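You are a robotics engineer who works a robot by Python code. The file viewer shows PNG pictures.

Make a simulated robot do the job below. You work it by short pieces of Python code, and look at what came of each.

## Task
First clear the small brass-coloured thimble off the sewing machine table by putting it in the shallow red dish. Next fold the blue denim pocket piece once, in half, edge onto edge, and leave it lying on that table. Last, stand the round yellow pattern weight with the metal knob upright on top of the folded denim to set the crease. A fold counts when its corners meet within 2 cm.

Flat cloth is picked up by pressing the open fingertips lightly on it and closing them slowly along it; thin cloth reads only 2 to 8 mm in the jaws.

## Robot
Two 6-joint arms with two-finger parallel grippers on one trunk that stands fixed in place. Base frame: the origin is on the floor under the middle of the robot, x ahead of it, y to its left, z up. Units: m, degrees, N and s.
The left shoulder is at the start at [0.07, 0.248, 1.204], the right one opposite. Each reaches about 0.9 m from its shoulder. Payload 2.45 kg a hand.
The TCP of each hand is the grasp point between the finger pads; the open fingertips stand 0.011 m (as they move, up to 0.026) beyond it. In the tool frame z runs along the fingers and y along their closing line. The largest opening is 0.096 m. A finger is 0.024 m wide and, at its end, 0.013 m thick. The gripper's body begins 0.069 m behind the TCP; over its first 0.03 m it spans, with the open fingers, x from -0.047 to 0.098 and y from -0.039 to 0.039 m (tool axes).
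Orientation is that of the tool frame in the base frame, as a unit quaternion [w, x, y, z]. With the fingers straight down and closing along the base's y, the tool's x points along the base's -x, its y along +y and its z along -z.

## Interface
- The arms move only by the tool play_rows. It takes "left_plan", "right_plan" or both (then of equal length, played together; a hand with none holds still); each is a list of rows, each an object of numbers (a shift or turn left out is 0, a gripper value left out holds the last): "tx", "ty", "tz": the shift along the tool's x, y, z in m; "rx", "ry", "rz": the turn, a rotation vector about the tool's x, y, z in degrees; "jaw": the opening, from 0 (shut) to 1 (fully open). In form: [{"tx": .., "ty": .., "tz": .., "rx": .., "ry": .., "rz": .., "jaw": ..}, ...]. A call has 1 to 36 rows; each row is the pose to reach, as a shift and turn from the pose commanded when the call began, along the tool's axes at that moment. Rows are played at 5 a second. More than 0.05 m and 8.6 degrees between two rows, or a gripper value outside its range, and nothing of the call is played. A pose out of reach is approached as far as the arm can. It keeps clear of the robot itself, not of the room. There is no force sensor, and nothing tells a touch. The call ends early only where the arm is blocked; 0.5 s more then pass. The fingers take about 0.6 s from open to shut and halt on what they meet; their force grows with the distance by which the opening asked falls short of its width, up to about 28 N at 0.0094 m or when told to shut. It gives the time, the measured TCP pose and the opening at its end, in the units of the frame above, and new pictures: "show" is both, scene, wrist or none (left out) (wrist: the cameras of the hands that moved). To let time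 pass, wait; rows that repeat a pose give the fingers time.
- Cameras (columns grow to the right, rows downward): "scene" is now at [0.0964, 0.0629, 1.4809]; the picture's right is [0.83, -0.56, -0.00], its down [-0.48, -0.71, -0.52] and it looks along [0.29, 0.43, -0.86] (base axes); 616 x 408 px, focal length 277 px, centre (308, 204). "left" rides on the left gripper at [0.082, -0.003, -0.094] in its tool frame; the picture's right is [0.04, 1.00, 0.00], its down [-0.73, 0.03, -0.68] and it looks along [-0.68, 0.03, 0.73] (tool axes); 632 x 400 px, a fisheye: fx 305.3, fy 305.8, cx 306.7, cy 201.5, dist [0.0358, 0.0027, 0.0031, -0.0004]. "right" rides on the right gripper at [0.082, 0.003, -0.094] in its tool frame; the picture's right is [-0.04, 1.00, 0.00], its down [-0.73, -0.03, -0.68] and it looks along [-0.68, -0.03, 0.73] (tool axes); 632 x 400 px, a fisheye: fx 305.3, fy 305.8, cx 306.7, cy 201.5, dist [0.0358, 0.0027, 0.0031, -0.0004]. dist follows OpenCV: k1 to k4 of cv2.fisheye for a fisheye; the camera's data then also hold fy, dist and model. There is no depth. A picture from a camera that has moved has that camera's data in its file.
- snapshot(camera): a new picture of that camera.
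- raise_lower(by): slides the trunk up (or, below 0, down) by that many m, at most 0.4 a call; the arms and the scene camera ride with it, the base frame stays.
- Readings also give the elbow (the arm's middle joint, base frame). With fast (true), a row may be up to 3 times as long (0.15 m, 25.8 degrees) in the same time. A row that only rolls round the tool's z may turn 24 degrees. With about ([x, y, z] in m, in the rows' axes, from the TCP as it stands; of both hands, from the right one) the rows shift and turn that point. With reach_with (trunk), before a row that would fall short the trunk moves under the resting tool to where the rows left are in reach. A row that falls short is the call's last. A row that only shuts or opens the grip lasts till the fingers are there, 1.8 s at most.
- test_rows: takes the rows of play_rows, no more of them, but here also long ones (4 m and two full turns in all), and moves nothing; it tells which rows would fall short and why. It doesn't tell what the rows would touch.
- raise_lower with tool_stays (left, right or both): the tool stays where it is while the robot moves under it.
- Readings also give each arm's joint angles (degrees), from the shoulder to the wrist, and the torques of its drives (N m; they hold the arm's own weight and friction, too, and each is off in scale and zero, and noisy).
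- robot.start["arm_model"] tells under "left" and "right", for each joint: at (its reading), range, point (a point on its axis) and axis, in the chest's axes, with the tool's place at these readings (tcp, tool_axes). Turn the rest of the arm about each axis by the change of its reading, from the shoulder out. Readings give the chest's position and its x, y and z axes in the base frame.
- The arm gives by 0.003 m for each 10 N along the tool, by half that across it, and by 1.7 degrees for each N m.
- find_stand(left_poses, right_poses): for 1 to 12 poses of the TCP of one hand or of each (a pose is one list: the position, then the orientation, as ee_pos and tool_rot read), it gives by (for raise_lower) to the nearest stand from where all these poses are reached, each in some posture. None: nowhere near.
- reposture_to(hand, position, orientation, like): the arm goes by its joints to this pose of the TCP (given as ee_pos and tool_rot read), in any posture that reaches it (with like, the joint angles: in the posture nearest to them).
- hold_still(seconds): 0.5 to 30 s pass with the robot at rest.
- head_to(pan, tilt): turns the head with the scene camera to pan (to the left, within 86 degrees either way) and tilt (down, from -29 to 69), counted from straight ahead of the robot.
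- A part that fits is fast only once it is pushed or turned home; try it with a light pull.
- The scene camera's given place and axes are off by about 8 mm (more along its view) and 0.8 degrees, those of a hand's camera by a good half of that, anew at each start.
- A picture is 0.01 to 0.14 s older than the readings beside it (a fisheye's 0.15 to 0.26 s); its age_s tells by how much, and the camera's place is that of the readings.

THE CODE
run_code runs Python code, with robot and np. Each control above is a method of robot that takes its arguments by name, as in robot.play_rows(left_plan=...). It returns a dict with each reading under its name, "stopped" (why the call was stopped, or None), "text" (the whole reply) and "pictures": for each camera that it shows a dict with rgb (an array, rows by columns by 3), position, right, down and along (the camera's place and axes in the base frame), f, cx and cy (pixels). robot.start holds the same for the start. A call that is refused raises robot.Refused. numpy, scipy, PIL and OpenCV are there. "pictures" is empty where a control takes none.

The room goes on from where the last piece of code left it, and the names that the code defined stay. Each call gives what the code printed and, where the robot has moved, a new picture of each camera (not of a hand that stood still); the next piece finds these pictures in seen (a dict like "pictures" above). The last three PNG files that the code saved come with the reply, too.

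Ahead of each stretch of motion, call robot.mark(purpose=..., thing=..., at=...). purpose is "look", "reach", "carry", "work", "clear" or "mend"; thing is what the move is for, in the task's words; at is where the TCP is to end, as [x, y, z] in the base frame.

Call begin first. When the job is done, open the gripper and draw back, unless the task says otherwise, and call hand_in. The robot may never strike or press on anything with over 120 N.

Request:
begin()

```text
The code runs in /workdir/runs/start0.
t: 0.0
left_ee_pos: [0.3562, 0.395, 1.0351]
left_tool_rot: [-0.001, 0.0, 1.0, 0.0]
left_finger_gap: 0.0962
left_joint angles: [169.3, 58.1, 0.0, 136.0, 105.1, 59.7, -135.0]
left_joint torques: [5.91, -8.98, -0.33, -1.55, 0.04, 0.02, 0.02]
left_elbow: [0.1381, 0.5658, 1.3934]
right_ee_pos: [0.6796, -0.2461, 1.0088]
right_tool_rot: [-0.001, -0.001, 1.0, -0.001]
right_finger_gap: 0.096
right_joint angles: [122.0, 0.0, 0.0, 67.9, 0.0, -53.9, 0.0]
right_joint torques: [26.96, 2.48, 2.13, -4.67, 0.13, -0.24, 0.1]
right_elbow: [0.4037, -0.2479, 1.378]
trunk travel left (down, up): [-0.688, 0.152]
chest position: [0.0041, 0.0028, 1.2029]
chest axes: [[1.0, 0.0, -0.0036], [0.0, 1.0, -0.0012], [0.0036, 0.0012, 1.0]]
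head pan, tilt: [56.1, 58.7]
at 0 s; pictures: scene, right, left
```

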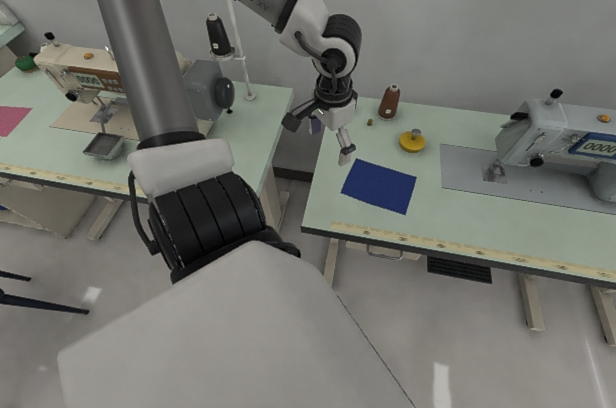

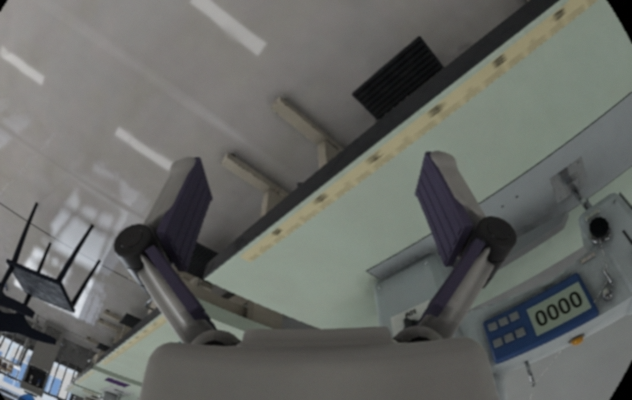

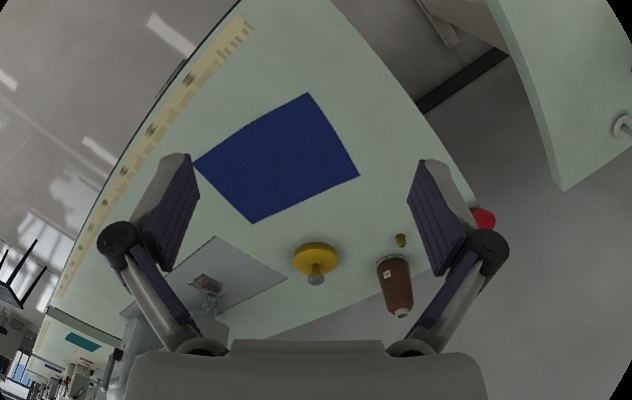

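```python
from PIL import Image
import json
s=robot.start
print(s.keys())
for k,v in s.items():
    if k not in('pictures','text'): print(k,v)
for c,p in s['pictures'].items():
    print(c,{k:v for k,v in p.items() if k!='rgb'})
def save(p,name,box=None,sc=2):
    im=Image.fromarray(np.asarray(p['rgb']).astype(np.uint8))
    if box: im=im.crop(box)
    im=im.resize((int(im.width*sc),int(im.height*sc)),Image.BICUBIC); im.save(name)
save(s['pictures']['scene'],'a.png',(280,60,520,260),5)
save(s['pictures']['left'],'b.png',(150,60,530,340),3)
```

```text
dict_keys(['stopped', 'text', 't', 'left_ee_pos', 'left_tool_rot', 'left_finger_gap', 'left_joint angles', 'left_joint torques', 'left_elbow', 'right_ee_pos', 'right_tool_rot', 'right_finger_gap', 'right_joint angles', 'right_joint torques', 'right_elbow', 'trunk travel left (down, up)', 'chest position', 'chest axes', 'head pan, tilt', 'pictures', 'arm_model'])
stopped None
t 0.0
left_ee_pos [0.3562, 0.395, 1.0351]
left_tool_rot [-0.001, 0.0, 1.0, 0.0]
left_finger_gap 0.0962
left_joint angles [169.3, 58.1, 0.0, 136.0, 105.1, 59.7, -135.0]
left_joint torques [5.91, -8.98, -0.33, -1.55, 0.04, 0.02, 0.02]
left_elbow [0.1381, 0.5658, 1.3934]
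right_ee_pos [0.6796, -0.2461, 1.0088]
right_tool_rot [-0.001, -0.001, 1.0, -0.001]
right_finger_gap 0.096
right_joint angles [122.0, 0.0, 0.0, 67.9, 0.0, -53.9, 0.0]
right_joint torques [26.96, 2.48, 2.13, -4.67, 0.13, -0.24, 0.1]
right_elbow [0.4037, -0.2479, 1.378]
trunk travel left (down, up) [-0.688, 0.152]
chest position [0.0041, 0.0028, 1.2029]
chest axes [[1.0, 0.0, -0.0036], [0.0, 1.0, -0.0012], [0.0036, 0.0012, 1.0]]
head pan, tilt [56.1, 58.7]
arm_model {'left': {'at': [169.3, 58.09, 0.0, 136.02, 105.1, 59.73, -135.0], 'range': [[-66.0, 170.0], [-23.0, 147.0], [0.0, 0.0], [2.0, 144.0], [-164.0, 164.0], [-115.0, 115.0], [-172.0, 172.0]], 'point': [[0.0657, 0.1744, 0.0007], [0.0657, 0.2467, 0.0008], [0.0765, 0.3424, 0.0595], [0.1323, 0.5655, 0.1909], [0.2174, 0.523, 0.1481], [0.3473, 0.3939, 0.0421], [0.3476, 0.3939, -0.0129]], 'axis': [[0.0, -1.0, -0.0012], [-0.9833, -0.0002, 0.1821], [0.0, 0.0, 0.0], [-0.1545, 0.5297, -0.834], [-0.6136, 0.6102, 0.5012], [0.7073, 0.7068, 0.0054], [-0.0062, -0.0015, 1.0]], 'slides': [False, False, False, False, False, False, False], 'tcp': [0.3485, 0.3942, -0.1645], 'tool_axes': [[-1.0, 0.0004, -0.0062], [0.0004, 1.0, 0.0015], [0.0062, 0.0015, -1.0]]}, 'right': {'at': [122.01, 0.03, 0.0, 67.93, -0.01, -53.93, -0.02], 'range': [[-66.0, 170.0], [-23.0, 147.0], [0.0, 0.0], [2.0, 144.0], [-164.0, 164.0], [-115.0, 115.0], [-172.0, 172.0]], 'point': [[0.0657, -0.1774, 0.0003], [0.0657, -0.2497, 0.0002], [0.1611, -0.2499, 0.0603], [0.4001, -0.2502, 0.1743], [0.4991, -0.2502, 0.1413], [0.6709, -0.25, 0.0177], [0.6712, -0.25, -0.0373]], 'axis': [[0.0, -1.0, -0.0012], [0.5331, 0.001, -0.8461], [0.0, 0.0, 0.0], [0.0005, 1.0, 0.0016], [0.8119, 0.0005, -0.5838], [-0.0004, -1.0, -0.0015], [0.0061, 0.0015, -1.0]], 'slides': [False, False, False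, False, False, False, False], 'tcp': [0.6721, -0.2497, -0.1888], 'tool_axes': [[-1.0, 0.0001, -0.0061], [0.0001, 1.0, 0.0015], [0.0061, 0.0015, -1.0]]}}
scene {'position': array([0.0964, 0.0629, 1.4809]), 'right': array([ 0.8301, -0.5576, -0.0023]), 'down': array([-0.4783, -0.71  , -0.5168]), 'along': array([ 0.2866,  0.4301, -0.8561]), 'f': 277.4, 'cx': 308.0, 'cy': 204.0, 'age_s': 0.109}
right {'position': array([ 0.597 , -0.2444,  1.1047]), 'right': array([ 4.010e-02,  9.992e-01, -1.000e-04]), 'down': array([ 0.7344, -0.0294,  0.6781]), 'along': array([ 0.6775, -0.0273, -0.735 ]), 'f': 305.3, 'cx': 306.7, 'cy': 201.5, 'fy': 305.8, 'dist': array([ 0.0358,  0.0027,  0.0031, -0.0004]), 'model': 'fisheye', 'age_s': 0.196}
left {'position': array([0.2752, 0.3928, 1.1289]), 'right': array([-4.020e-02,  9.992e-01, -2.000e-04]), 'down': array([0.734 , 0.0297, 0.6786]), 'along': array([ 0.678 ,  0.0272, -0.7346]), 'f': 305.3, 'cx': 306.7, 'cy': 201.5, 'fy': 305.8, 'dist': array([ 0.0358,  0.0027,  0.0031, -0.0004]), 'model': 'fisheye', 'age_s': 0.196}
at 0 s; pictures: a.png, b.png
```

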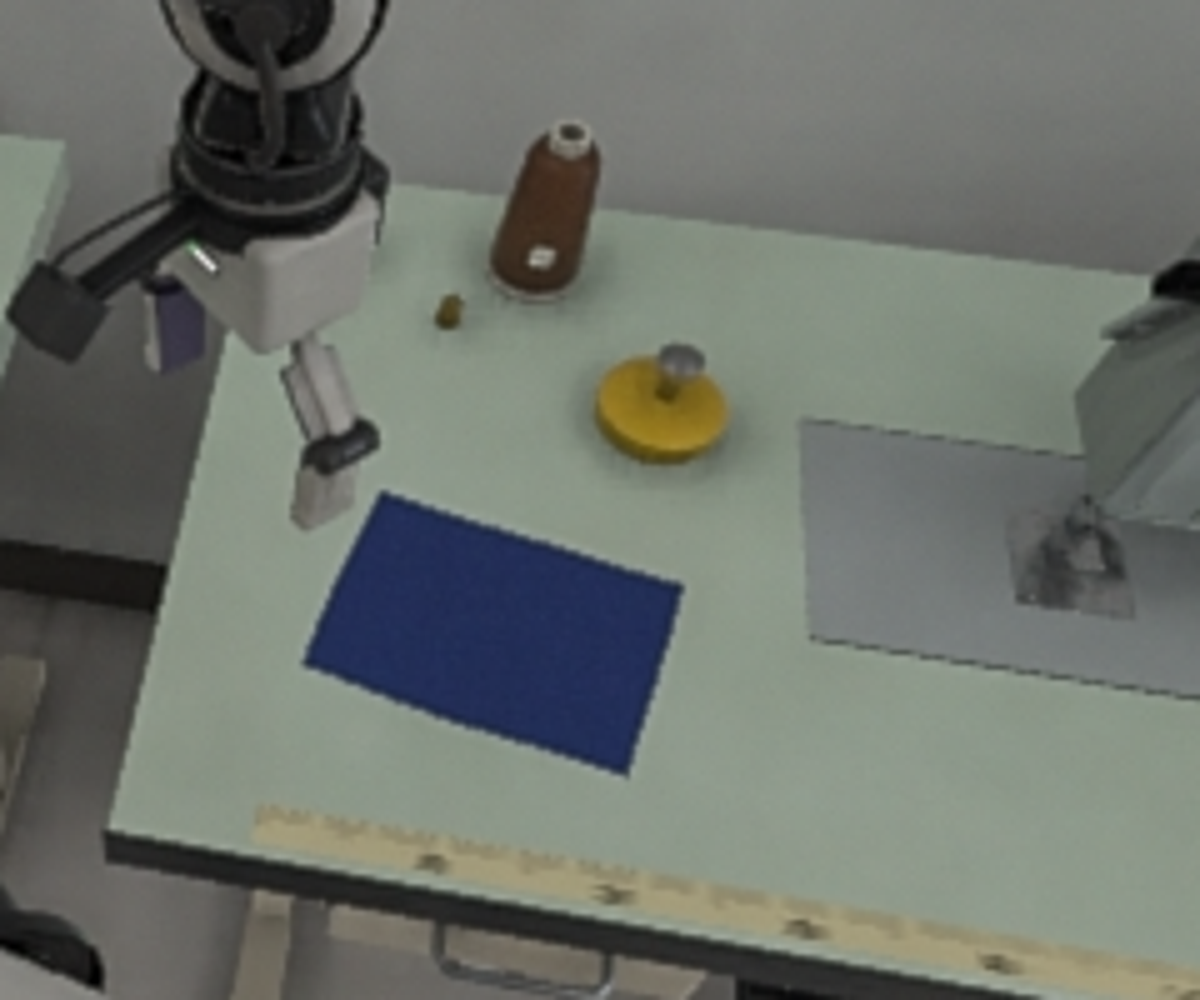

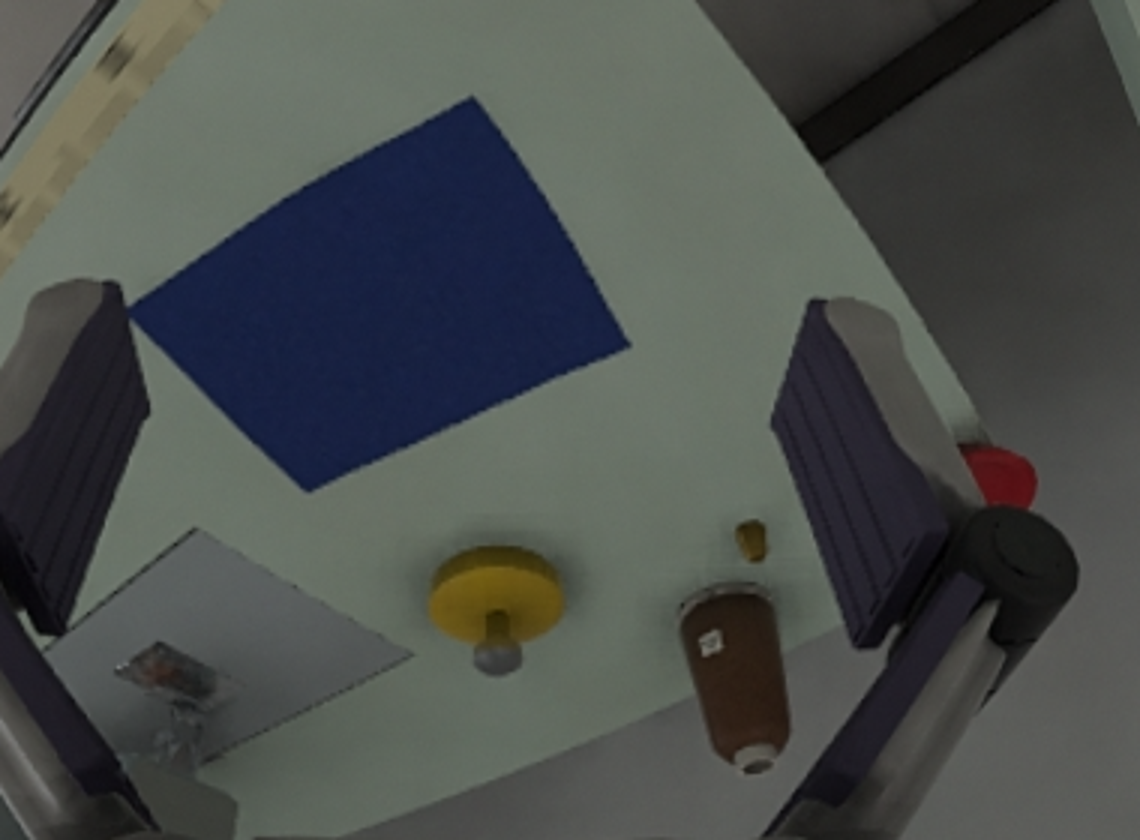

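```python
import cv2
from scipy.spatial.transform import Rotation as Rot
def ray(p,u,v):
    x=(u-p['cx'])/p['f']; y=(v-p['cy'])/p.get('fy',p['f'])
    if p.get('model')=='fisheye':
        td=np.hypot(x,y); k=p['dist']; t=td
        for i in range(20):
            t=td/(1+k[0]*t**2+k[1]*t**4+k[2]*t**6+k[3]*t**8)
        sc=np.sin(t)/max(td,1e-9); d=np.array([x*sc,y*sc,np.cos(t)])
    else: d=np.array([x,y,1.])
    w=d[0]*np.array(p['right'])+d[1]*np.array(p['down'])+d[2]*np.array(p['along'])
    return np.array(p['position']),w/np.linalg.norm(w)
def proj(p,X):
    d=np.array(X)-p['position']; x,y,z=d@p['right'],d@p['down'],d@p['along']
    if p.get('model')=='fisheye':
        r=np.hypot(x,y); t=np.arctan2(r,z); k=p['dist']
        td=t*(1+k[0]*t**2+k[1]*t**4+k[2]*t**6+k[3]*t**8)
        return np.array([p['cx']+p['f']*td*x/r,p['cy']+p['fy']*td*y/r])
    return np.array([p['cx']+p['f']*x/z,p['cy']+p['f']*y/z])
def onz(p,u,v,z):
    o,d=ray(p,u,v); return o+d*(z-o[2])/d[2]
def tri(*obs):
    A=np.zeros((3,3));b=np.zeros(3);rs=[ray(*o) for o in obs]
    for o,d in rs:
        M=np.eye(3)-np.outer(d,d);A+=M;b+=M@o
    X=np.linalg.solve(A,b)
    return X,[round(float(np.linalg.norm(np.cross(X-o,d))),4) for o,d in rs]
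np.set_printoptions(precision=4,suppress=True)
S0=s['pictures']['scene'];L0=s['pictures']['left'];R0=s['pictures']['right']
fs=lambda x,y:(280+x/5-.5,60+y/5-.5)
fl=lambda x,y:(150+x/3-.5,60+y/3-.5)
pts={'c_nearleft':((304,663),(474,95)),'c_farleft':((384,491),(632,346)),'c_farright':((684,586),(308,493)),'c_nearright':((628,776),(127,313)),
'knob':((681,360),(498,657)),'thimble':((450,312),(752,540)),'plate_nl':((810,638),(196,527)),'plate_fl':((801,420),(414,655)),'cone top':((571,133),(757,763))}
for k,(a,b) in pts.items():
    print(k,*tri((S0,*fs(*a)),(L0,*fl(*b))))
```

```text
c_nearleft [0.4292 0.3982 0.7735] [0.0088, 0.0088]
c_farleft [0.5816 0.4945 0.7379] [0.0066, 0.0066]
c_farright [0.6781 0.3124 0.7616] [0.0043, 0.0043]
c_nearright [0.5434 0.23   0.7697] [0.0053, 0.0053]
knob [0.7764 0.4317 0.8079] [0.0035, 0.0035]
thimble [0.7437 0.6083 0.733 ] [0.0033, 0.0033]
plate_nl [0.7103 0.2383 0.7652] [0.0048, 0.0048]
plate_fl [0.8618 0.3743 0.7518] [0.0027, 0.0027]
cone top [0.8218 0.6068 0.8616] [0.0, 0.0]
at 0 s; pictures: none, as the robot has not moved
```

```python
for z in (0.74,0.755,0.77):
    print('z',z)
    for k,(a,b) in pts.items():
        if k in('knob','cone top'):continue
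        print('  ',k,onz(S0,*fs(*a),z)[:2],onz(L0,*fl(*b),z)[:2])
z=0.755
print('dish',onz(L0,*fl(1036,480),z+.02),onz(L0,*fl(985,447),z+.02))
for q in [(106,830),(160,590),(228,335),(390,185),(1150,272),(700,958)]: print(q,onz(S0,*fs(*q),z))
for q in [(330,0),(415,105),(478,206),(430,270),(270,336)]: print(q,onz(L0,*q,z))
save(L0,'a.png',(370,170,530,330),6)
save(S0,'b.png',(290,70,420,170),8)
```

```text
z 0.74
   c_nearleft [0.455  0.4143] [0.4334 0.4002]
   c_farleft [0.5879 0.4972] [0.5719 0.4915]
   c_farright [0.7009 0.3223] [0.6954 0.307 ]
   c_nearright [0.5685 0.2383] [0.5585 0.2173]
   thimble [0.741  0.6069] [0.7314 0.6014]
   plate_nl [0.7382 0.2468] [0.7329 0.2274]
   plate_fl [0.8776 0.3816] [0.8757 0.3725]
z 0.755
   c_nearleft [0.4478 0.4072] [0.4273 0.3999]
   c_farleft [0.5779 0.4884] [0.5605 0.4877]
   c_farright [0.6887 0.3171] [0.6792 0.3103]
   c_nearright [0.5589 0.2347] [0.5476 0.2241]
   thimble [0.7279 0.5958] [0.7138 0.5933]
   plate_nl [0.7252 0.2431] [0.7153 0.2338]
   plate_fl [0.8618 0.3751] [0.8526 0.3733]
z 0.77
   c_nearleft [0.4405 0.4001] [0.4212 0.3996]
   c_farleft [0.568  0.4796] [0.549  0.4839]
   c_farright [0.6764 0.3118] [0.663  0.3136]
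   c_nearright [0.5494 0.2312] [0.5367 0.2308]
   thimble [0.7149 0.5848] [0.6962 0.5853]
   plate_nl [0.7122 0.2394] [0.6976 0.2402]
   plate_fl [0.846  0.3687] [0.8294 0.3741]
dish [0.6338 0.765  0.775 ] [0.6065 0.7117 0.775 ]
(106, 830) [0.2808 0.3786 0.755 ]
(160, 590) [0.4048 0.5046 0.755 ]
(228, 335) [0.5771 0.6687 0.755 ]
(390, 185) [0.7823 0.7329 0.755 ]
(1150, 272) [1.1958 0.3319 0.755 ]
(700, 958) [0.5106 0.1285 0.755 ]
(330, 0) [0.3101 0.4205 0.755 ]
(415, 105) [0.4358 0.5468 0.755 ]
(478, 206) [0.6188 0.727  0.755 ]
(430, 270) [0.8216 0.6969 0.755 ]
(270, 336) [1.198  0.3147 0.755 ]
at 0 s; pictures: a.png, b.png
```

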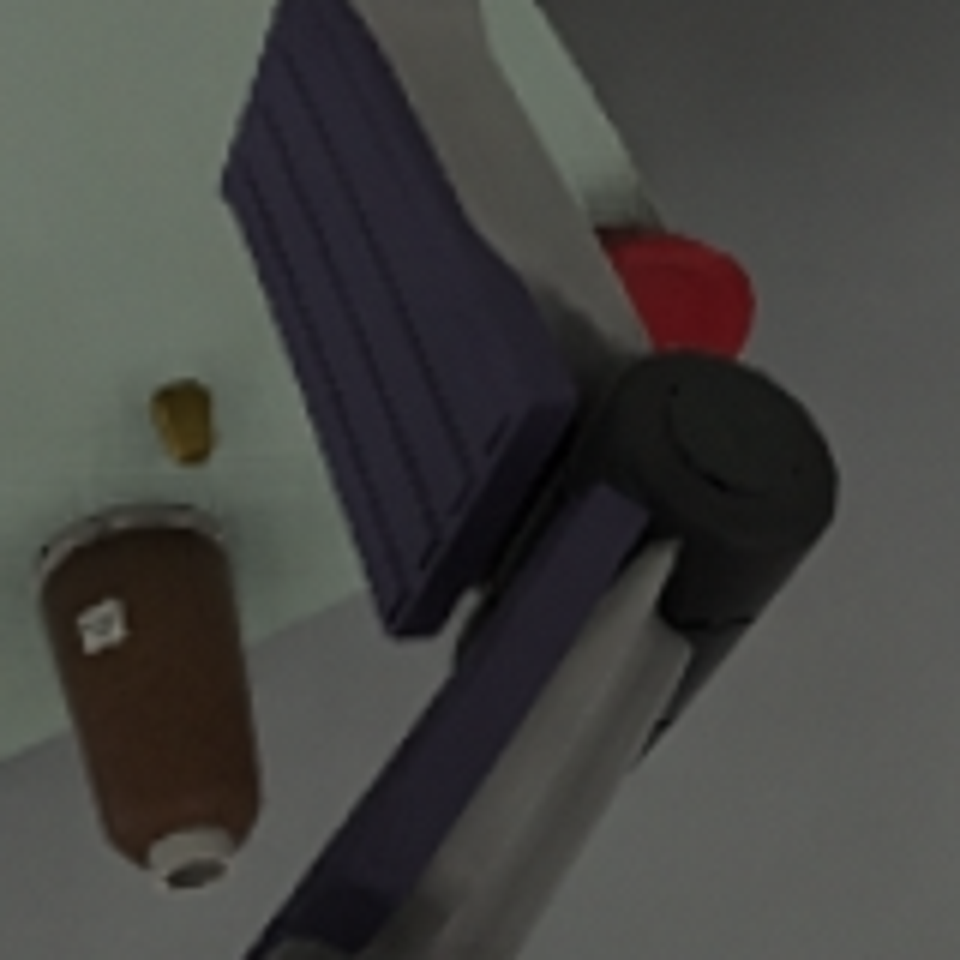

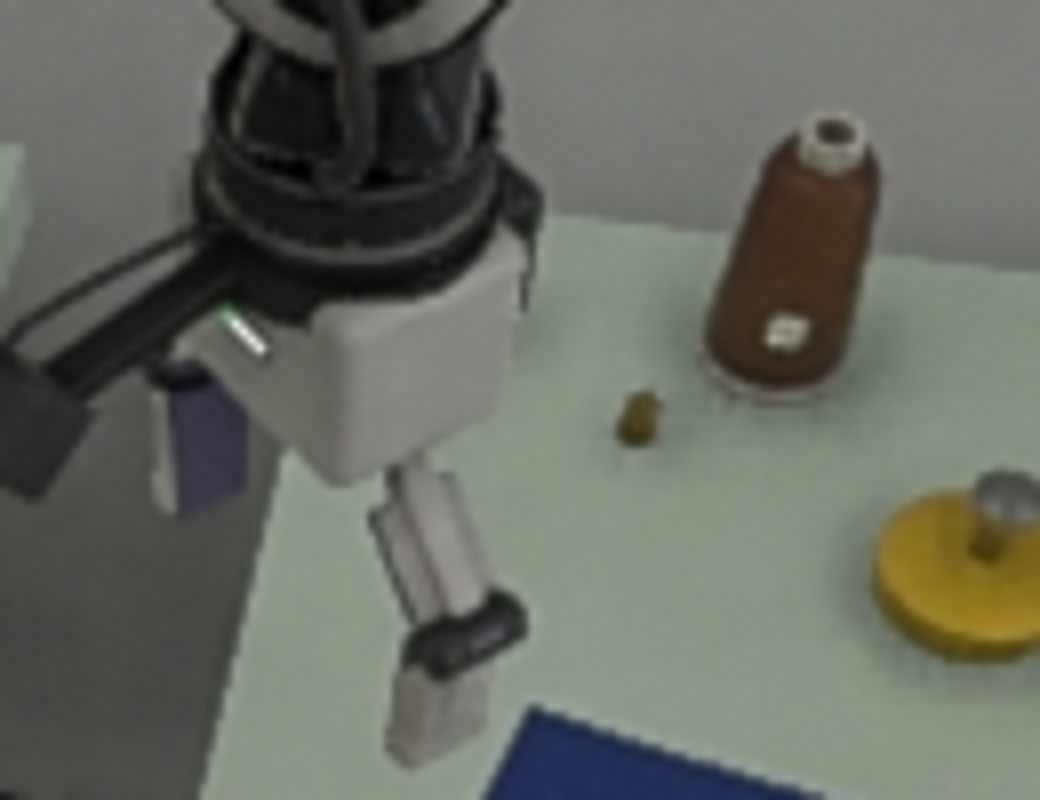

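```python
from scipy.optimize import least_squares
AM=s['arm_model']
def fk(hand,q,chest=np.array([0.0041,0.0028,1.2029])):
    m=AM[hand]; Rc=np.array(s['chest axes']).T
    R=np.eye(3);t=np.zeros(3);P=[]
    for i in range(7):
        a=np.array(m['axis'][i]);p=np.array(m['point'][i])
        P.append(R@p+t)
        if np.linalg.norm(a)<.5: continue
        Ri=Rot.from_rotvec(a/np.linalg.norm(a)*np.radians(q[i]-m['at'][i])).as_matrix()
        t=t+R@(p-Ri@p);R=R@Ri
    pos=R@np.array(m['tcp'])+t; Rt=R@np.array(m['tool_axes']).T
    return Rc@pos+chest,Rc@Rt,[Rc@p+chest for p in P]
def ik(hand,pos,R,q0,dz=0):
    m=AM[hand];idx=[0,1,3,4,5,6];ch=np.array([0.0041,0.0028,1.2029+dz])
    lo=np.array([m['range'][i][0] for i in idx]);hi=np.array([m['range'][i][1] for i in idx])
    def f(x):
        q=np.zeros(7);q[idx]=x;p,Rr,_=fk(hand,q,ch)
        return np.r_[(p-pos),0.2*Rot.from_matrix(Rr@R.T).as_rotvec()]
    r=least_squares(f,np.clip(np.array(q0)[idx],lo+.01,hi-.01),bounds=(lo,hi))
    q=np.zeros(7);q[idx]=r.x
    return q,np.linalg.norm(r.fun),fk(hand,q,ch)[2][3]
Rdown=np.diag([-1.,1,-1])
def ori(az,tilt=0,side=0):
    # az: heading of tool -x ; tilt: fingers point forward along heading; side: fingers lean to tool +y
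    return Rot.from_euler('z',az,degrees=True).as_matrix()@Rot.from_euler('y',-tilt,degrees=True).as_matrix()@Rot.from_euler('x',side,degrees=True).as_matrix()@Rdown
print(ori(0,30,0)[:,2],ori(0,0,30)[:,2])
q0=s['left_joint angles']
for dz in(-0.1,-0.15,-0.2,-0.25):
  for nm,p,az in (('thimble',[0.72,0.595,0.775],28),('dish',[0.66,0.72,0.79],38),('weight',[0.765,0.43,0.80],15)):
    for t in (10,15,20,25,30):
        q,e,el=ik('left',np.array(p),ori(az,t),[130,30,0,50,50,60,-50],dz)
        if e<1e-3: print(dz,nm,t,q.round(0),el)
print(onz(S0,248,96,.755),onz(S0,293,88,.755),onz(S0,262,180,.755))
```

```text
[ 0.5    0.    -0.866] [ 0.     0.5   -0.866]
-0.15 thimble 30 [ 108.   31.    0.   54.  161.   22. -168.] [0.3873 0.4408 1.1223]
-0.15 dish 30 [ 108.   42.    0.   46.  161.   28. -171.] [0.3475 0.4986 1.1085]
-0.15 weight 30 [ 112.   16.    0.   63.  164.   19. -168.] [0.4153 0.3555 1.1608]
-0.2 thimble 25 [ 111.   30.    0.   50.  163.   35. -171.] [0.3827 0.4399 1.0929]
-0.2 thimble 30 [ 114.   31.    0.   57.  156.   26. -165.] [0.3757 0.4444 1.1066]
-0.2 dish 30 [ 115.   42.    0.   49.  154.   32. -167.] [0.3356 0.5022 1.0912]
-0.2 weight 30 [ 118.   17.    0.   64.  163.   23. -168.] [0.4031 0.3568 1.1431]
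-0.25 thimble 25 [ 117.   31.    0.   50.  161.   39. -170.] [0.3727 0.4406 1.0714]
-0.25 thimble 30 [ 120.   31.    0.   57.  154.   30. -164.] [0.3636 0.4456 1.0854]
-0.25 dish 25 [ 116.   41.    0.   40.  159.   46. -172.] [0.3384 0.4959 1.0498]
-0.25 dish 30 [ 121.   42.    0.   49.  150.   37. -166.] [0.3247 0.5027 1.0676]
-0.25 weight 30 [ 122.   17.    0.   64.  162.   28. -168.] [0.3903 0.3568 1.1205]
[0.4217 0.9804 0.755 ] [0.5975 0.9219 0.755 ] [0.2668 0.5856 0.755 ]
at 0 s; pictures: none, as the robot has not moved
```

```python
def quat(R):
    x,y,z,w=Rot.from_matrix(R).as_quat(); return [float(w),float(x),float(y),float(z)]
def mat(q): return Rot.from_quat([q[1],q[2],q[3],q[0]]).as_matrix()
qn=[130,30,0,50,-20,-40,10]
for dz in(-0.15,-0.2,-0.25):
  for nm,p,az in (('thimble',[0.72,0.595,0.772],28),('dish',[0.66,0.72,0.785],38),('weight',[0.765,0.43,0.80],15),('den1',[0.51,0.43,0.77],35),('den2',[0.61,0.28,0.77],35)):
    for t in (0,10,15,20,25,30):
        q,e,el=ik('left',np.array(p),ori(az,t),qn,dz)
        if e<1e-3: print(dz,nm,t,q.round(0),el)
P1=np.array([0.61,0.53,1.11]);R1=ori(30,20)
q1,e,el=ik('left',P1,R1,qn);print(q1,e,el)
for a in np.linspace(0,1,9):
    q=np.array(q0)*(1-a)+a*q1;p,R,P=fk('left',q);print(p,R[:,2],R[:,0],P[3])
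```

```text
-0.15 thimble 15 [ 92.  28.   0.  19.  -1. -58.   0.] [0.4022 0.4266 1.0352]
-0.15 thimble 20 [101.  29.   0.  37.  -7. -42.   3.] [0.3984 0.4321 1.0834]
-0.15 thimble 25 [105.  30.   0.  47. -12. -32.   6.] [0.393  0.4365 1.1059]
-0.15 thimble 30 [107.  31.   0.  54. -19. -22.  12.] [0.388  0.4405 1.12  ]
-0.15 dish 20 [ 93.  39.   0.  18.  -2. -54.  -0.] [0.3637 0.4852 1.0365]
-0.15 dish 25 [102.  40.   0.  36. -11. -38.   3.] [0.3567 0.4923 1.0842]
-0.15 dish 30 [107.  41.   0.  46. -18. -28.   9.] [0.3487 0.498  1.1048]
-0.15 weight 10 [ 97.  15.   0.  25.  -2. -62.   1.] [0.4342 0.3454 1.0695]
-0.15 weight 15 [104.  15.   0.  40.  -5. -49.   2.] [0.4291 0.3483 1.1109]
-0.15 weight 20 [108.  16.   0.  50.  -7. -38.   4.] [0.4239 0.3508 1.1342]
-0.15 weight 25 [110.  16.   0.  57. -11. -28.   7.] [0.4192 0.3532 1.15  ]
-0.15 weight 30 [112.  16.   0.  63. -16. -19.  12.] [0.4154 0.3554 1.1608]
-0.15 den1 0 [130.  32.   0. 102. -43. -30.  48.] [0.3338 0.4489 1.2342]
-0.15 den1 10 [132.  32.   0. 110. -74. -23.  79.] [0.3266 0.4506 1.2425]
-0.15 den1 15 [132.  32.   0. 113. -95. -23.  99.] [0.3256 0.4503 1.2442]
-0.15 den1 20 [ 132.   32.    0.  117. -113.  -25.  118.] [0.3265 0.4489 1.2443]
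-0.15 den1 25 [ 132.   32.    0.  120. -128.  -30.  133.] [0.3296 0.4464 1.2428]
-0.15 den1 30 [ 131.   31.    0.  122. -139.  -35.  144.] [0.3348 0.4426 1.2395]
-0.15 den2 0 [120.   4.   0.  86.  -4. -34.  35.] [0.4089 0.2762 1.216 ]
-0.15 den2 10 [123.   1.   0.  94. -17. -22.  50.] [0.4025 0.2591 1.2305]
-0.15 den2 15 [123.  -0.   0.  97. -32. -16.  65.] [0.4004 0.2492 1.2347]
-0.15 den2 20 [124.  -2.   0. 100. -56. -13.  90.] [0.399  0.2386 1.2368]
-0.15 den2 25 [124.  -3.   0. 103. -87. -13. 122.] [0.3984 0.2274 1.2368]
-0.15 den2 30 [ 124.   -5.    0.  105. -109.  -17.  146.] [0.3986 0.2159 1.2348]
-0.2 thimble 15 [100.  29.   0.  26.  -6. -58.   1.] [0.4    0.4294 1.0317]
-0.2 thimble 20 [107.  30.   0.  40. -11. -45.   4.] [0.3914 0.4348 1.0699]
-0.2 thimble 25 [111.  30.   0.  49. -16. -35.   8.] [0.3834 0.4397 1.091 ]
-0.2 thimble 30 [114.  31.   0.  57. -24. -26.  15.] [0.3764 0.4441 1.1046]
-0.2 dish 20 [102.  39.   0.  25.  -8. -55.   1.] [0.3602 0.4884 1.0319]
-0.2 dish 25 [110.  41.   0.  39. -17. -42.   6.] [0.3478 0.4956 1.0693]
-0.2 dish 30 [114.  42.   0.  48. -25. -32.  12.] [0.3368 0.5019 1.0882]
-0.2 weight 10 [103.  15.   0.  27.  -4. -65.   1.] [0.4309 0.346  1.0535]
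-0.2 weight 15 [109.  15.   0.  41.  -6. -52.   3.] [0.4224 0.349  1.0924]
-0.2 weight 20 [113.  16.   0.  51.  -9. -42.   5.] [0.415  0.3517 1.1156]
-0.2 weight 25 [116.  16.   0.  58. -12. -32.   8.] [0.4085 0.3543 1.1317]
-0.2 weight 30 [118.  17.   0.  64. -17. -23.  12.] [0.4032 0.3567 1.1431]
-0.2 den1 0 [137.  33.   0. 104. -42. -36.  47.] [0.3075 0.453  1.2137]
-0.2 den1 10 [140.  33.   0. 111. -67. -29.  71.] [0.2971 0.4555 1.2224]
-0.2 den1 15 [140.  33.   0. 115. -83. -27.  87.] [0.2946 0.4558 1.2248]
-0.2 den1 20 [ 140.   33.    0.  118. -100.  -28.  103.] [0.294  0.4553 1.2258]
-0.2 den1 25 [ 140.   33.    0.  122. -115.  -31.  119.] [0.2957 0.4538 1.2255]
-0.2 den1 30 [ 139.   32.    0.  124. -128.  -35.  131.] [0.2997 0.4513 1.2237]
-0.2 den2 0 [126.   4.   0.  87.  -4. -39.  35.] [0.3907 0.2766 1.1994]
-0.2 den2 10 [129.   1.   0.  95. -15. -26.  47.] [0.3818 0.2592 1.2148]
-0.2 den2 15 [130.  -0.   0.  99. -25. -21.  58.] [0.3786 0.2492 1.2197]
-0.2 den2 20 [130.  -2.   0. 102. -41. -16.  75.] [0.3762 0.2384 1.2227]
-0.2 den2 25 [131.  -3.   0. 105. -66. -14. 101.] [0.3749 0.2268 1.2237]
-0.2 den2 30 [131.  -5.   0. 107. -93. -15. 129.] [0.3744 0.2148 1.2227]
-0.25 thimble 15 [105.  29.   0.  26.  -8. -62.   2.] [0.3961 0.4297 1.0107]
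-0.25 thimble 20 [112.  30.   0.  41. -14. -49.   5.] [0.3838 0.4354 1.0485]
-0.25 thimble 25 [116.  31.   0.  50. -19. -39.  10.] [0.3733 0.4405 1.0698]
-0.25 thimble 30 [119.  31.   0.  57. -26. -30.  16.] [0.3644 0.4455 1.0838]
-0.25 dish 20 [107.  39.   0.  24. -12. -59.   2.] [0.3563 0.4883 1.0086]
-0.25 dish 25 [115.  41.   0.  40. -21. -46.   7.] [0.3396 0.4959 1.0463]
-0.25 dish 30 [120.  42.   0.  49. -29. -36.  14.] [0.3258 0.5027 1.0652]
-0.25 weight 10 [106.  15.   0.  25.  -4. -71.   2.] [0.4276 0.3454 1.024 ]
-0.25 weight 15 [113.  15.   0.  40.  -7. -57.   3.] [0.4156 0.3484 1.0667]
-0.25 weight 20 [117.  16.   0.  50. -10. -46.   5.] [0.4057 0.3513 1.0911]
-0.25 weight 25 [120.  16.   0.  58. -13. -37.   8.] [0.3973 0.354  1.1082]
-0.25 weight 30 [122.  17.   0.  64. -18. -28.  12.] [0.3903 0.3567 1.1205]
-0.25 den1 0 [144.  33.   0. 104. -40. -43.  46.] [0.282  0.4531 1.1893]
-0.25 den1 10 [147.  33.   0. 111. -60. -35.  65.] [0.2684 0.4559 1.1984]
-0.25 den1 15 [148.  33.   0. 115. -73. -32.  77.] [0.2641 0.4567 1.2012]
-0.25 den1 20 [148.  33.   0. 119. -87. -32.  91.] [0.2618 0.4568 1.2029]
-0.25 den1 25 [ 148.   33.    0.  122. -101.  -32.  105.] [0.2616 0.4561 1.2036]
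-0.25 den1 30 [ 148.   33.    0.  125. -115.  -35.  118.] [0.2638 0.4546 1.2032]
-0.25 den2 0 [131.   4.   0.  87.  -4. -44.  35.] [0.3711 0.2766 1.1783]
-0.25 den2 10 [135.   1.   0.  95. -13. -32.  44.] [0.3594 0.2593 1.1945]
-0.25 den2 15 [136.  -0.   0.  99. -20. -26.  52.] [0.3549 0.2492 1.2   ]
-0.25 den2 20 [136.  -2.   0. 102. -31. -21.  64.] [0.3513 0.2383 1.2038]
-0.25 den2 25 [137.  -3.   0. 105. -48. -17.  82.] [0.3488 0.2266 1.2058]
-0.25 den2 30 [137.  -5.   0. 108. -71. -15. 107.] [0.3474 0.2143 1.206 ]
[145.7127  34.7439   0.      85.7067 -46.6772 -42.1314  35.8055] 1.159042240575264e-10 [0.2693 0.4637 1.4409]
[0.3522 0.3968 1.0367] [ 0.0032 -0.0002 -1.    ] [-1.      0.0001 -0.0032] [0.1371 0.5686 1.3926]
[0.4502 0.4329 1.0532] [ 0.3459  0.0898 -0.934 ] [-0.9076 -0.2204 -0.3574] [0.1505 0.558  1.4044]
[0.5313 0.4526 1.0882] [ 0.6117  0.1015 -0.7845] [-0.7221 -0.3333 -0.6062] [0.1652 0.5467 1.4148]
[0.5895 0.4522 1.1244] [ 0.771   0.0212 -0.6366] [-0.5797 -0.3905 -0.7152] [0.1809 0.5346 1.4236]
[0.6235 0.4391 1.1461] [ 0.8166 -0.1132 -0.566 ] [-0.5568 -0.4129 -0.7208] [0.1975 0.5218 1.4307]
[0.6361 0.4282 1.1462] [ 0.7617 -0.2267 -0.607 ] [-0.6414 -0.3972 -0.6564] [0.2149 0.5082 1.4361]
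[0.6333 0.4354 1.1294] [ 0.6335 -0.2393 -0.7358] [-0.7606 -0.3669 -0.5356] [0.2327 0.494  1.4396]
[0.6222 0.4702 1.111 ] [ 0.467  -0.1033 -0.8782] [-0.8341 -0.3813 -0.3987] [0.251  0.4791 1.4412]
[0.61 0.53 1.11] [ 0.2962  0.171  -0.9397] [-0.8138 -0.4699 -0.342 ] [0.2693 0.4637 1.4409]
at 0 s; pictures: none, as the robot has not moved
```

```python
P1=np.array([0.61,0.53,1.09]);R1=ori(30,22)
q1,e,el=ik('left',P1,R1,qn)
robot.mark(purpose='reach',thing='thimble',at=[0.72,0.595,0.772])
r=robot.reposture_to(hand='left',position=P1.tolist(),orientation=quat(R1),like=q1.tolist())
print(r['text'])
L1=robot.snapshot(camera='left')['pictures']['left'];S1=robot.snapshot(camera='scene')['pictures']['scene']
save(L1,'a.png');save(S1,'b.png')
```

```text
t: 3.5
left_ee_pos: [0.6114, 0.5309, 1.0893]
left_tool_rot: [0.18, -0.255, 0.949, 0.047]
left_finger_gap: 0.0962
left_joint angles: [145.5, 36.2, 0.0, 89.0, -52.8, -38.2, 41.0]
left_joint torques: [12.05, -7.63, -0.11, -4.06, -0.06, 0.41, 0.0]
left_elbow: [0.2686, 0.4685, 1.4345]
right_ee_pos: [0.68, -0.2463, 1.009]
right_tool_rot: [-0.001, -0.001, 1.0, -0.001]
right_finger_gap: 0.096
right_joint angles: [122.1, 0.0, 0.0, 68.1, -0.1, -54.0, 0.0]
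right_joint torques: [26.01, 2.78, 0.65, -4.53, 0.31, -0.36, 0.22]
right_elbow: [0.4049, -0.2486, 1.3773]
trunk travel left (down, up): [-0.688, 0.152]
chest position: [0.0047, 0.0009, 1.2037]
chest axes: [[1.0, 0.0, -0.0045], [0.0, 1.0, -0.0012], [0.0045, 0.0012, 1.0]]
head pan, tilt: [56.1, 58.7]
at 4 s; pictures: scene, left, a.png, b.png
```

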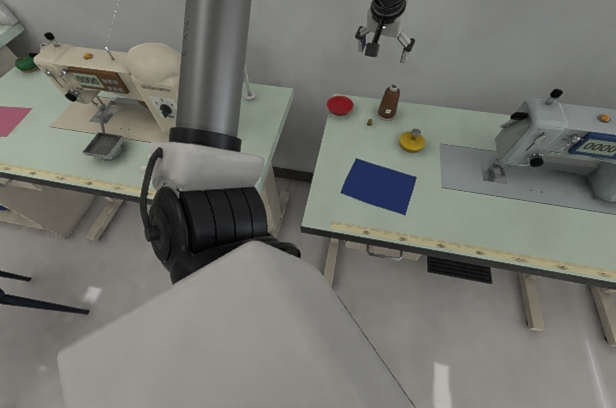

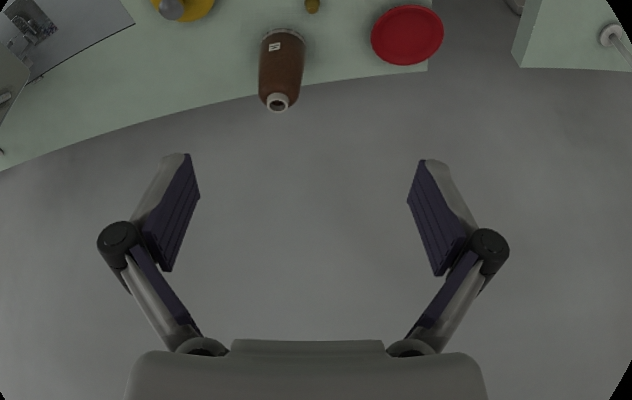

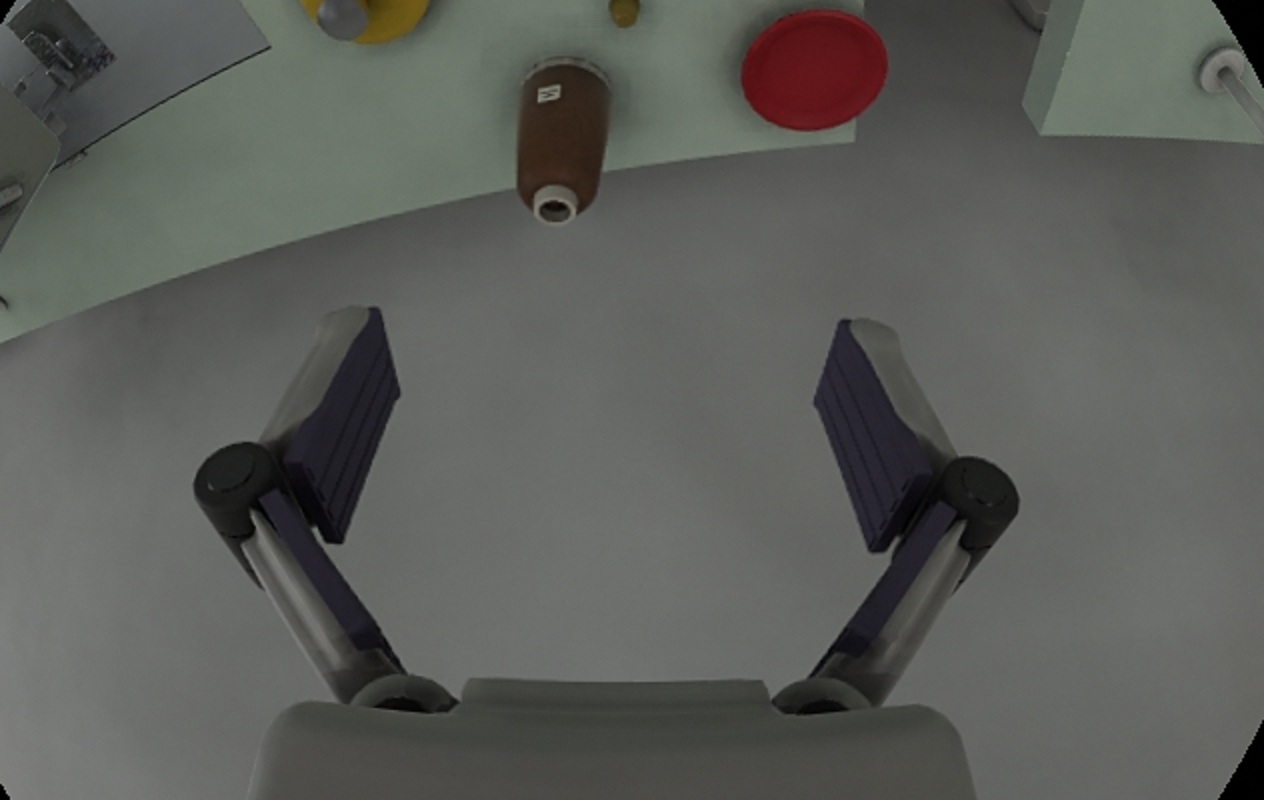

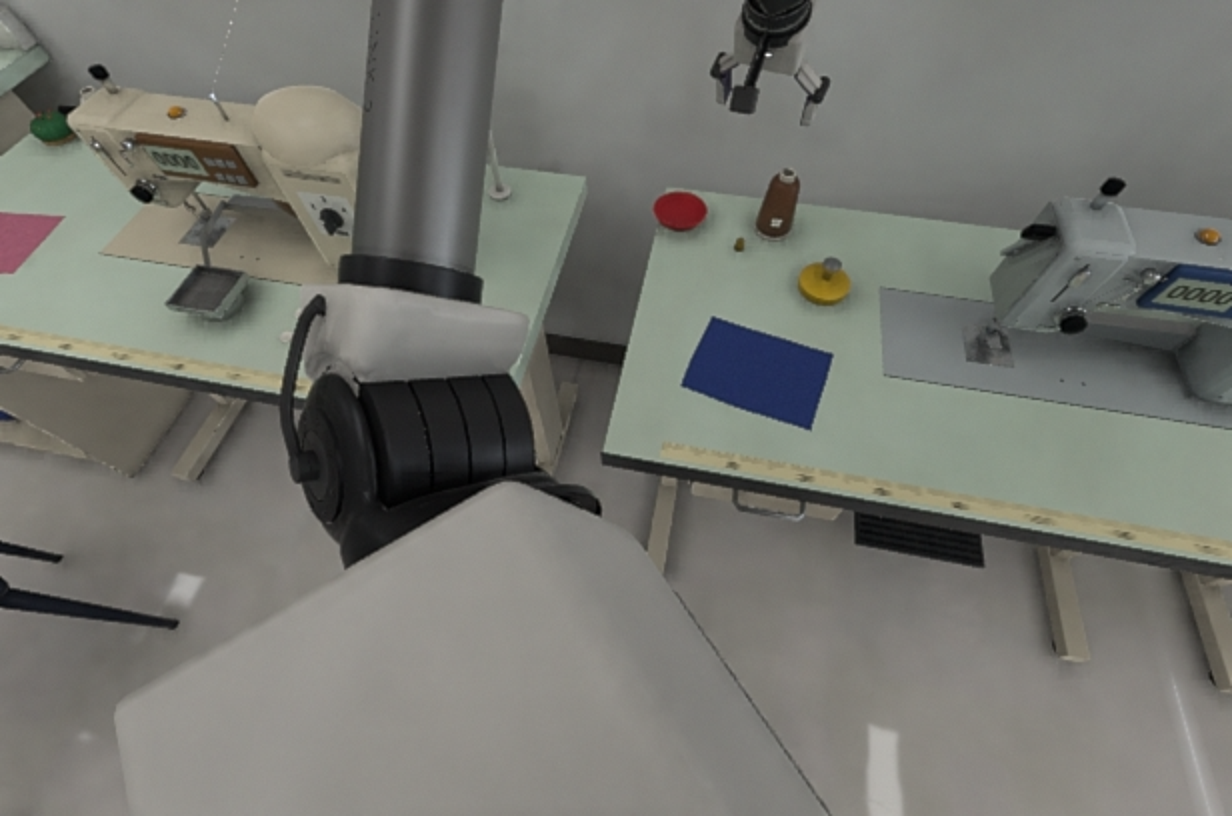

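```python
r=robot.raise_lower(by=-0.18);print(r['text'])
L2=robot.snapshot(camera='left')['pictures']['left'];S2=robot.snapshot(camera='scene')['pictures']['scene']
save(L2,'a.png');save(S2,'b.png')
for p in (L1,L2,S1,S2):print(p['position'],p['along'])
```

```text
t: 6.3
left_ee_pos: [0.6114, 0.5302, 0.9099]
left_tool_rot: [0.184, -0.254, 0.948, 0.05]
left_finger_gap: 0.0962
left_joint angles: [145.3, 36.3, 0.0, 89.4, -53.8, -37.5, 42.0]
left_joint torques: [11.88, -7.04, -0.18, -4.4, -0.05, 0.41, -0.04]
left_elbow: [0.2693, 0.4712, 1.2582]
right_ee_pos: [0.6795, -0.2468, 0.8306]
right_tool_rot: [-0.001, -0.001, 1.0, -0.001]
right_finger_gap: 0.096
right_joint angles: [121.8, 0.0, 0.0, 67.9, 0.0, -53.8, 0.1]
right_joint torques: [25.91, 3.03, 1.61, -4.35, 0.2, -0.39, 0.19]
right_elbow: [0.4045, -0.2467, 1.1967]
trunk travel left (down, up): [-0.508, 0.332]
chest position: [0.0043, 0.0016, 1.0267]
chest axes: [[1.0, 0.0, -0.0043], [0.0, 1.0, -0.0011], [0.0043, 0.0011, 1.0]]
head pan, tilt: [56.1, 58.7]
[0.5189 0.4725 1.1463] [ 0.7672  0.4736 -0.4327]
[0.517  0.4715 0.9644] [ 0.7687  0.4756 -0.4275]
[0.0976 0.0628 1.4808] [ 0.2858  0.4302 -0.8563]
[0.0966 0.0625 1.3038] [ 0.2859  0.4302 -0.8562]
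at 6 s; pictures: scene, right, left, a.png, b.png
```

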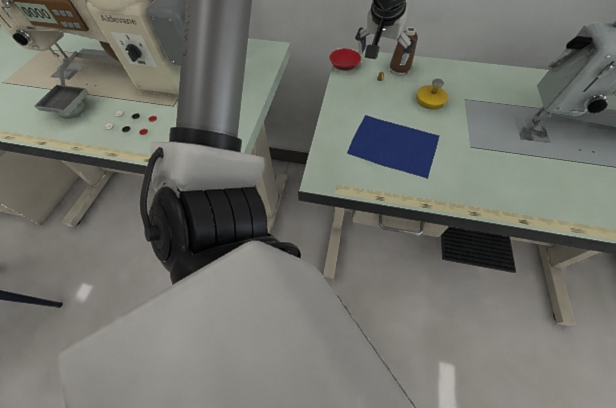

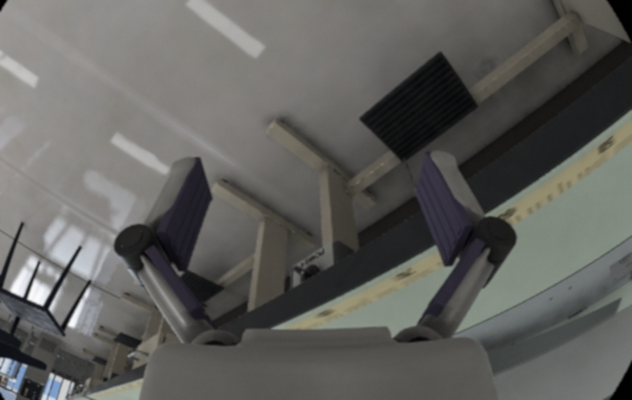

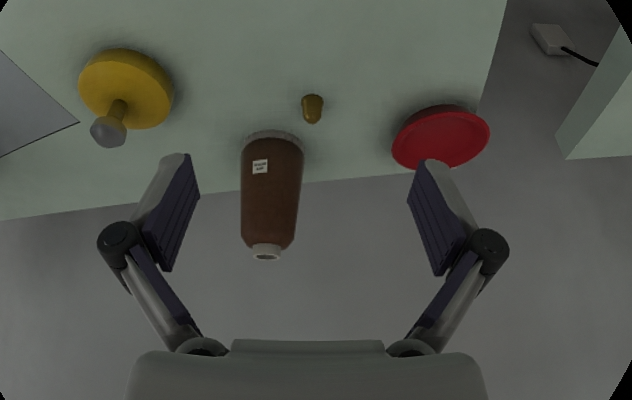

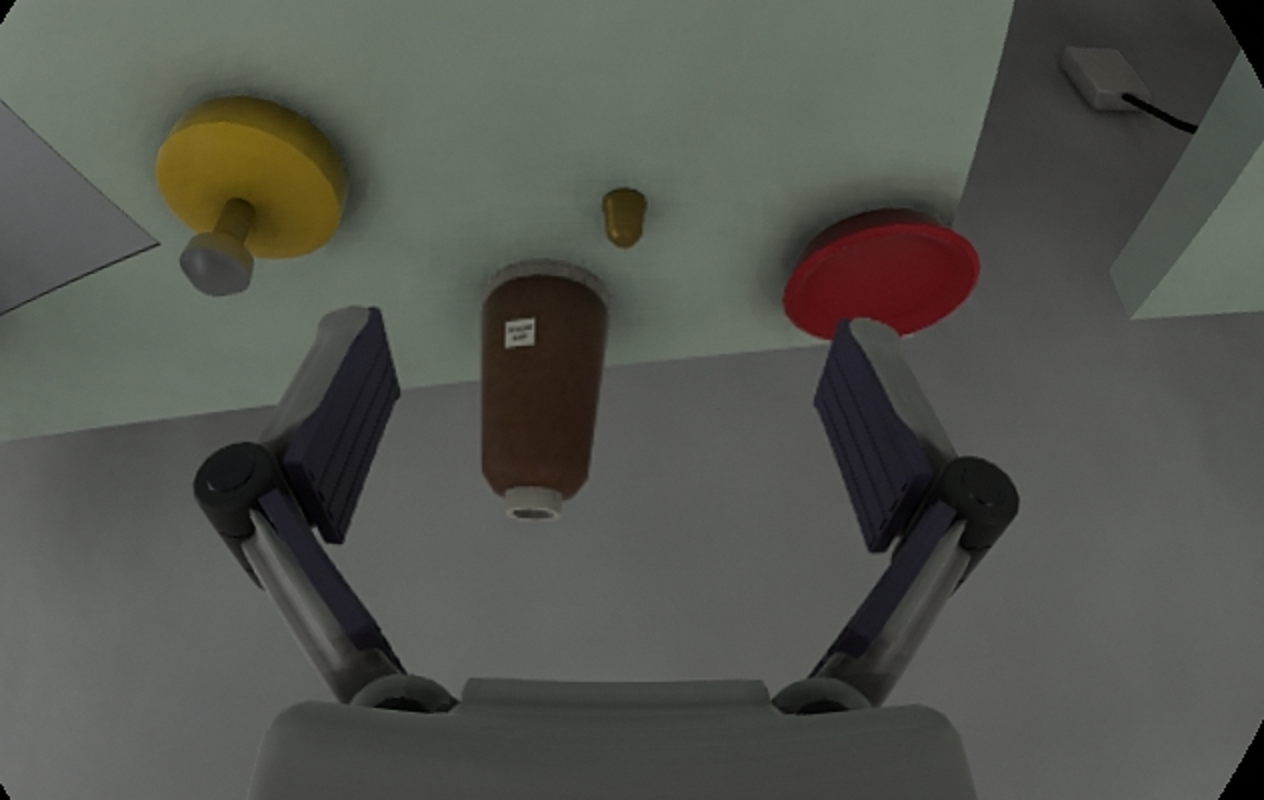

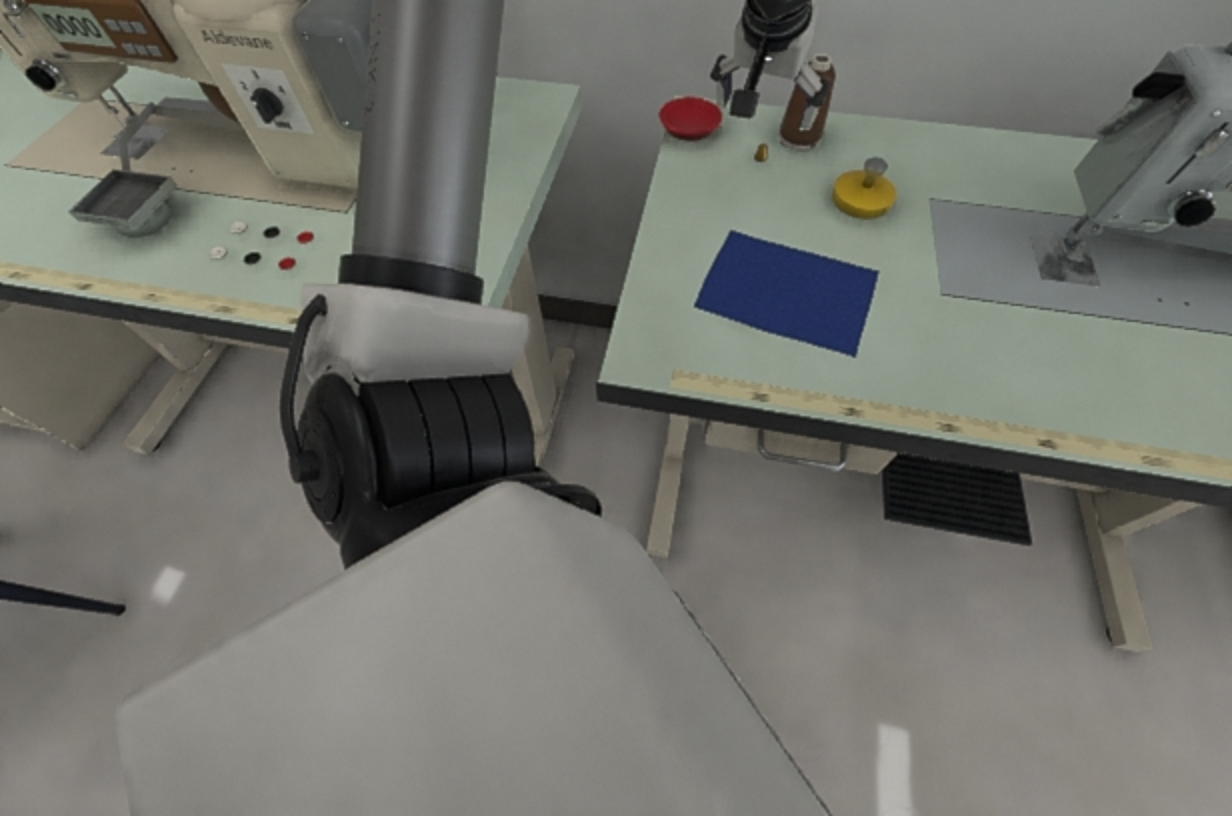

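```python
from PIL import ImageDraw
def crop(p,cx,cy,h=20,sc=8,gain=1.4):
    a=np.clip(np.asarray(p['rgb']).astype(float)*gain,0,255).astype(np.uint8)
    x0,y0=int(cx-h),int(cy-h)
    im=Image.fromarray(a).crop((x0,y0,x0+2*h,y0+2*h)).resize((2*h*sc,2*h*sc),Image.BICUBIC)
    d=ImageDraw.Draw(im)
    st=10 if h<=40 else 20
    for x in range(x0,x0+2*h):
        if x%st==0:
            X=(x-x0+.5)*sc;d.line([(X,0),(X,8)],fill='white');d.text((X+2,8),str(x),fill='white')
            for y in range(y0,y0+2*h):
                if y%st==0:
                    Y=(y-y0+.5)*sc;d.line([(X-2,Y),(X+2,Y)],fill='white');d.line([(X,Y-2),(X,Y+2)],fill='white')
    for y in range(y0,y0+2*h):
        if y%st==0:
            Y=(y-y0+.5)*sc;d.line([(0,Y),(8,Y)],fill='white');d.text((10,Y-5),str(y),fill='white')
    return im
def sheet(ims,name,n=4):
    w=max(i.width for i in ims);h=max(i.height for i in ims)
    o=Image.new('RGB',(w*n,h*((len(ims)+n-1)//n)))
    for k,i in enumerate(ims):o.paste(i,(w*(k%n),h*(k//n)))
    o.save(name)
sheet([crop(L0,400,240),crop(L1,312,10),crop(L2,312,108),crop(S2,381,76),
       crop(L0,402,313),crop(L1,277,103),crop(L2,266,253),crop(S1,394,88),
       crop(L0,316,277),crop(L1,171,10),crop(L2,108,131),crop(S2,437,83)],'a.png')
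sheet([crop(L0,287,278),crop(L1,134,23),crop(L2,79,122),crop(S2,465,99),
       crop(S1,440,144),crop(L1,427,70),crop(S1,333,95),crop(L1,521,67),
       crop(L2,566,159),crop(L0,565,190),crop(S1,293,88),crop(S2,290,43)],'b.png')
```

```text
at 6 s; pictures: a.png, b.png
```

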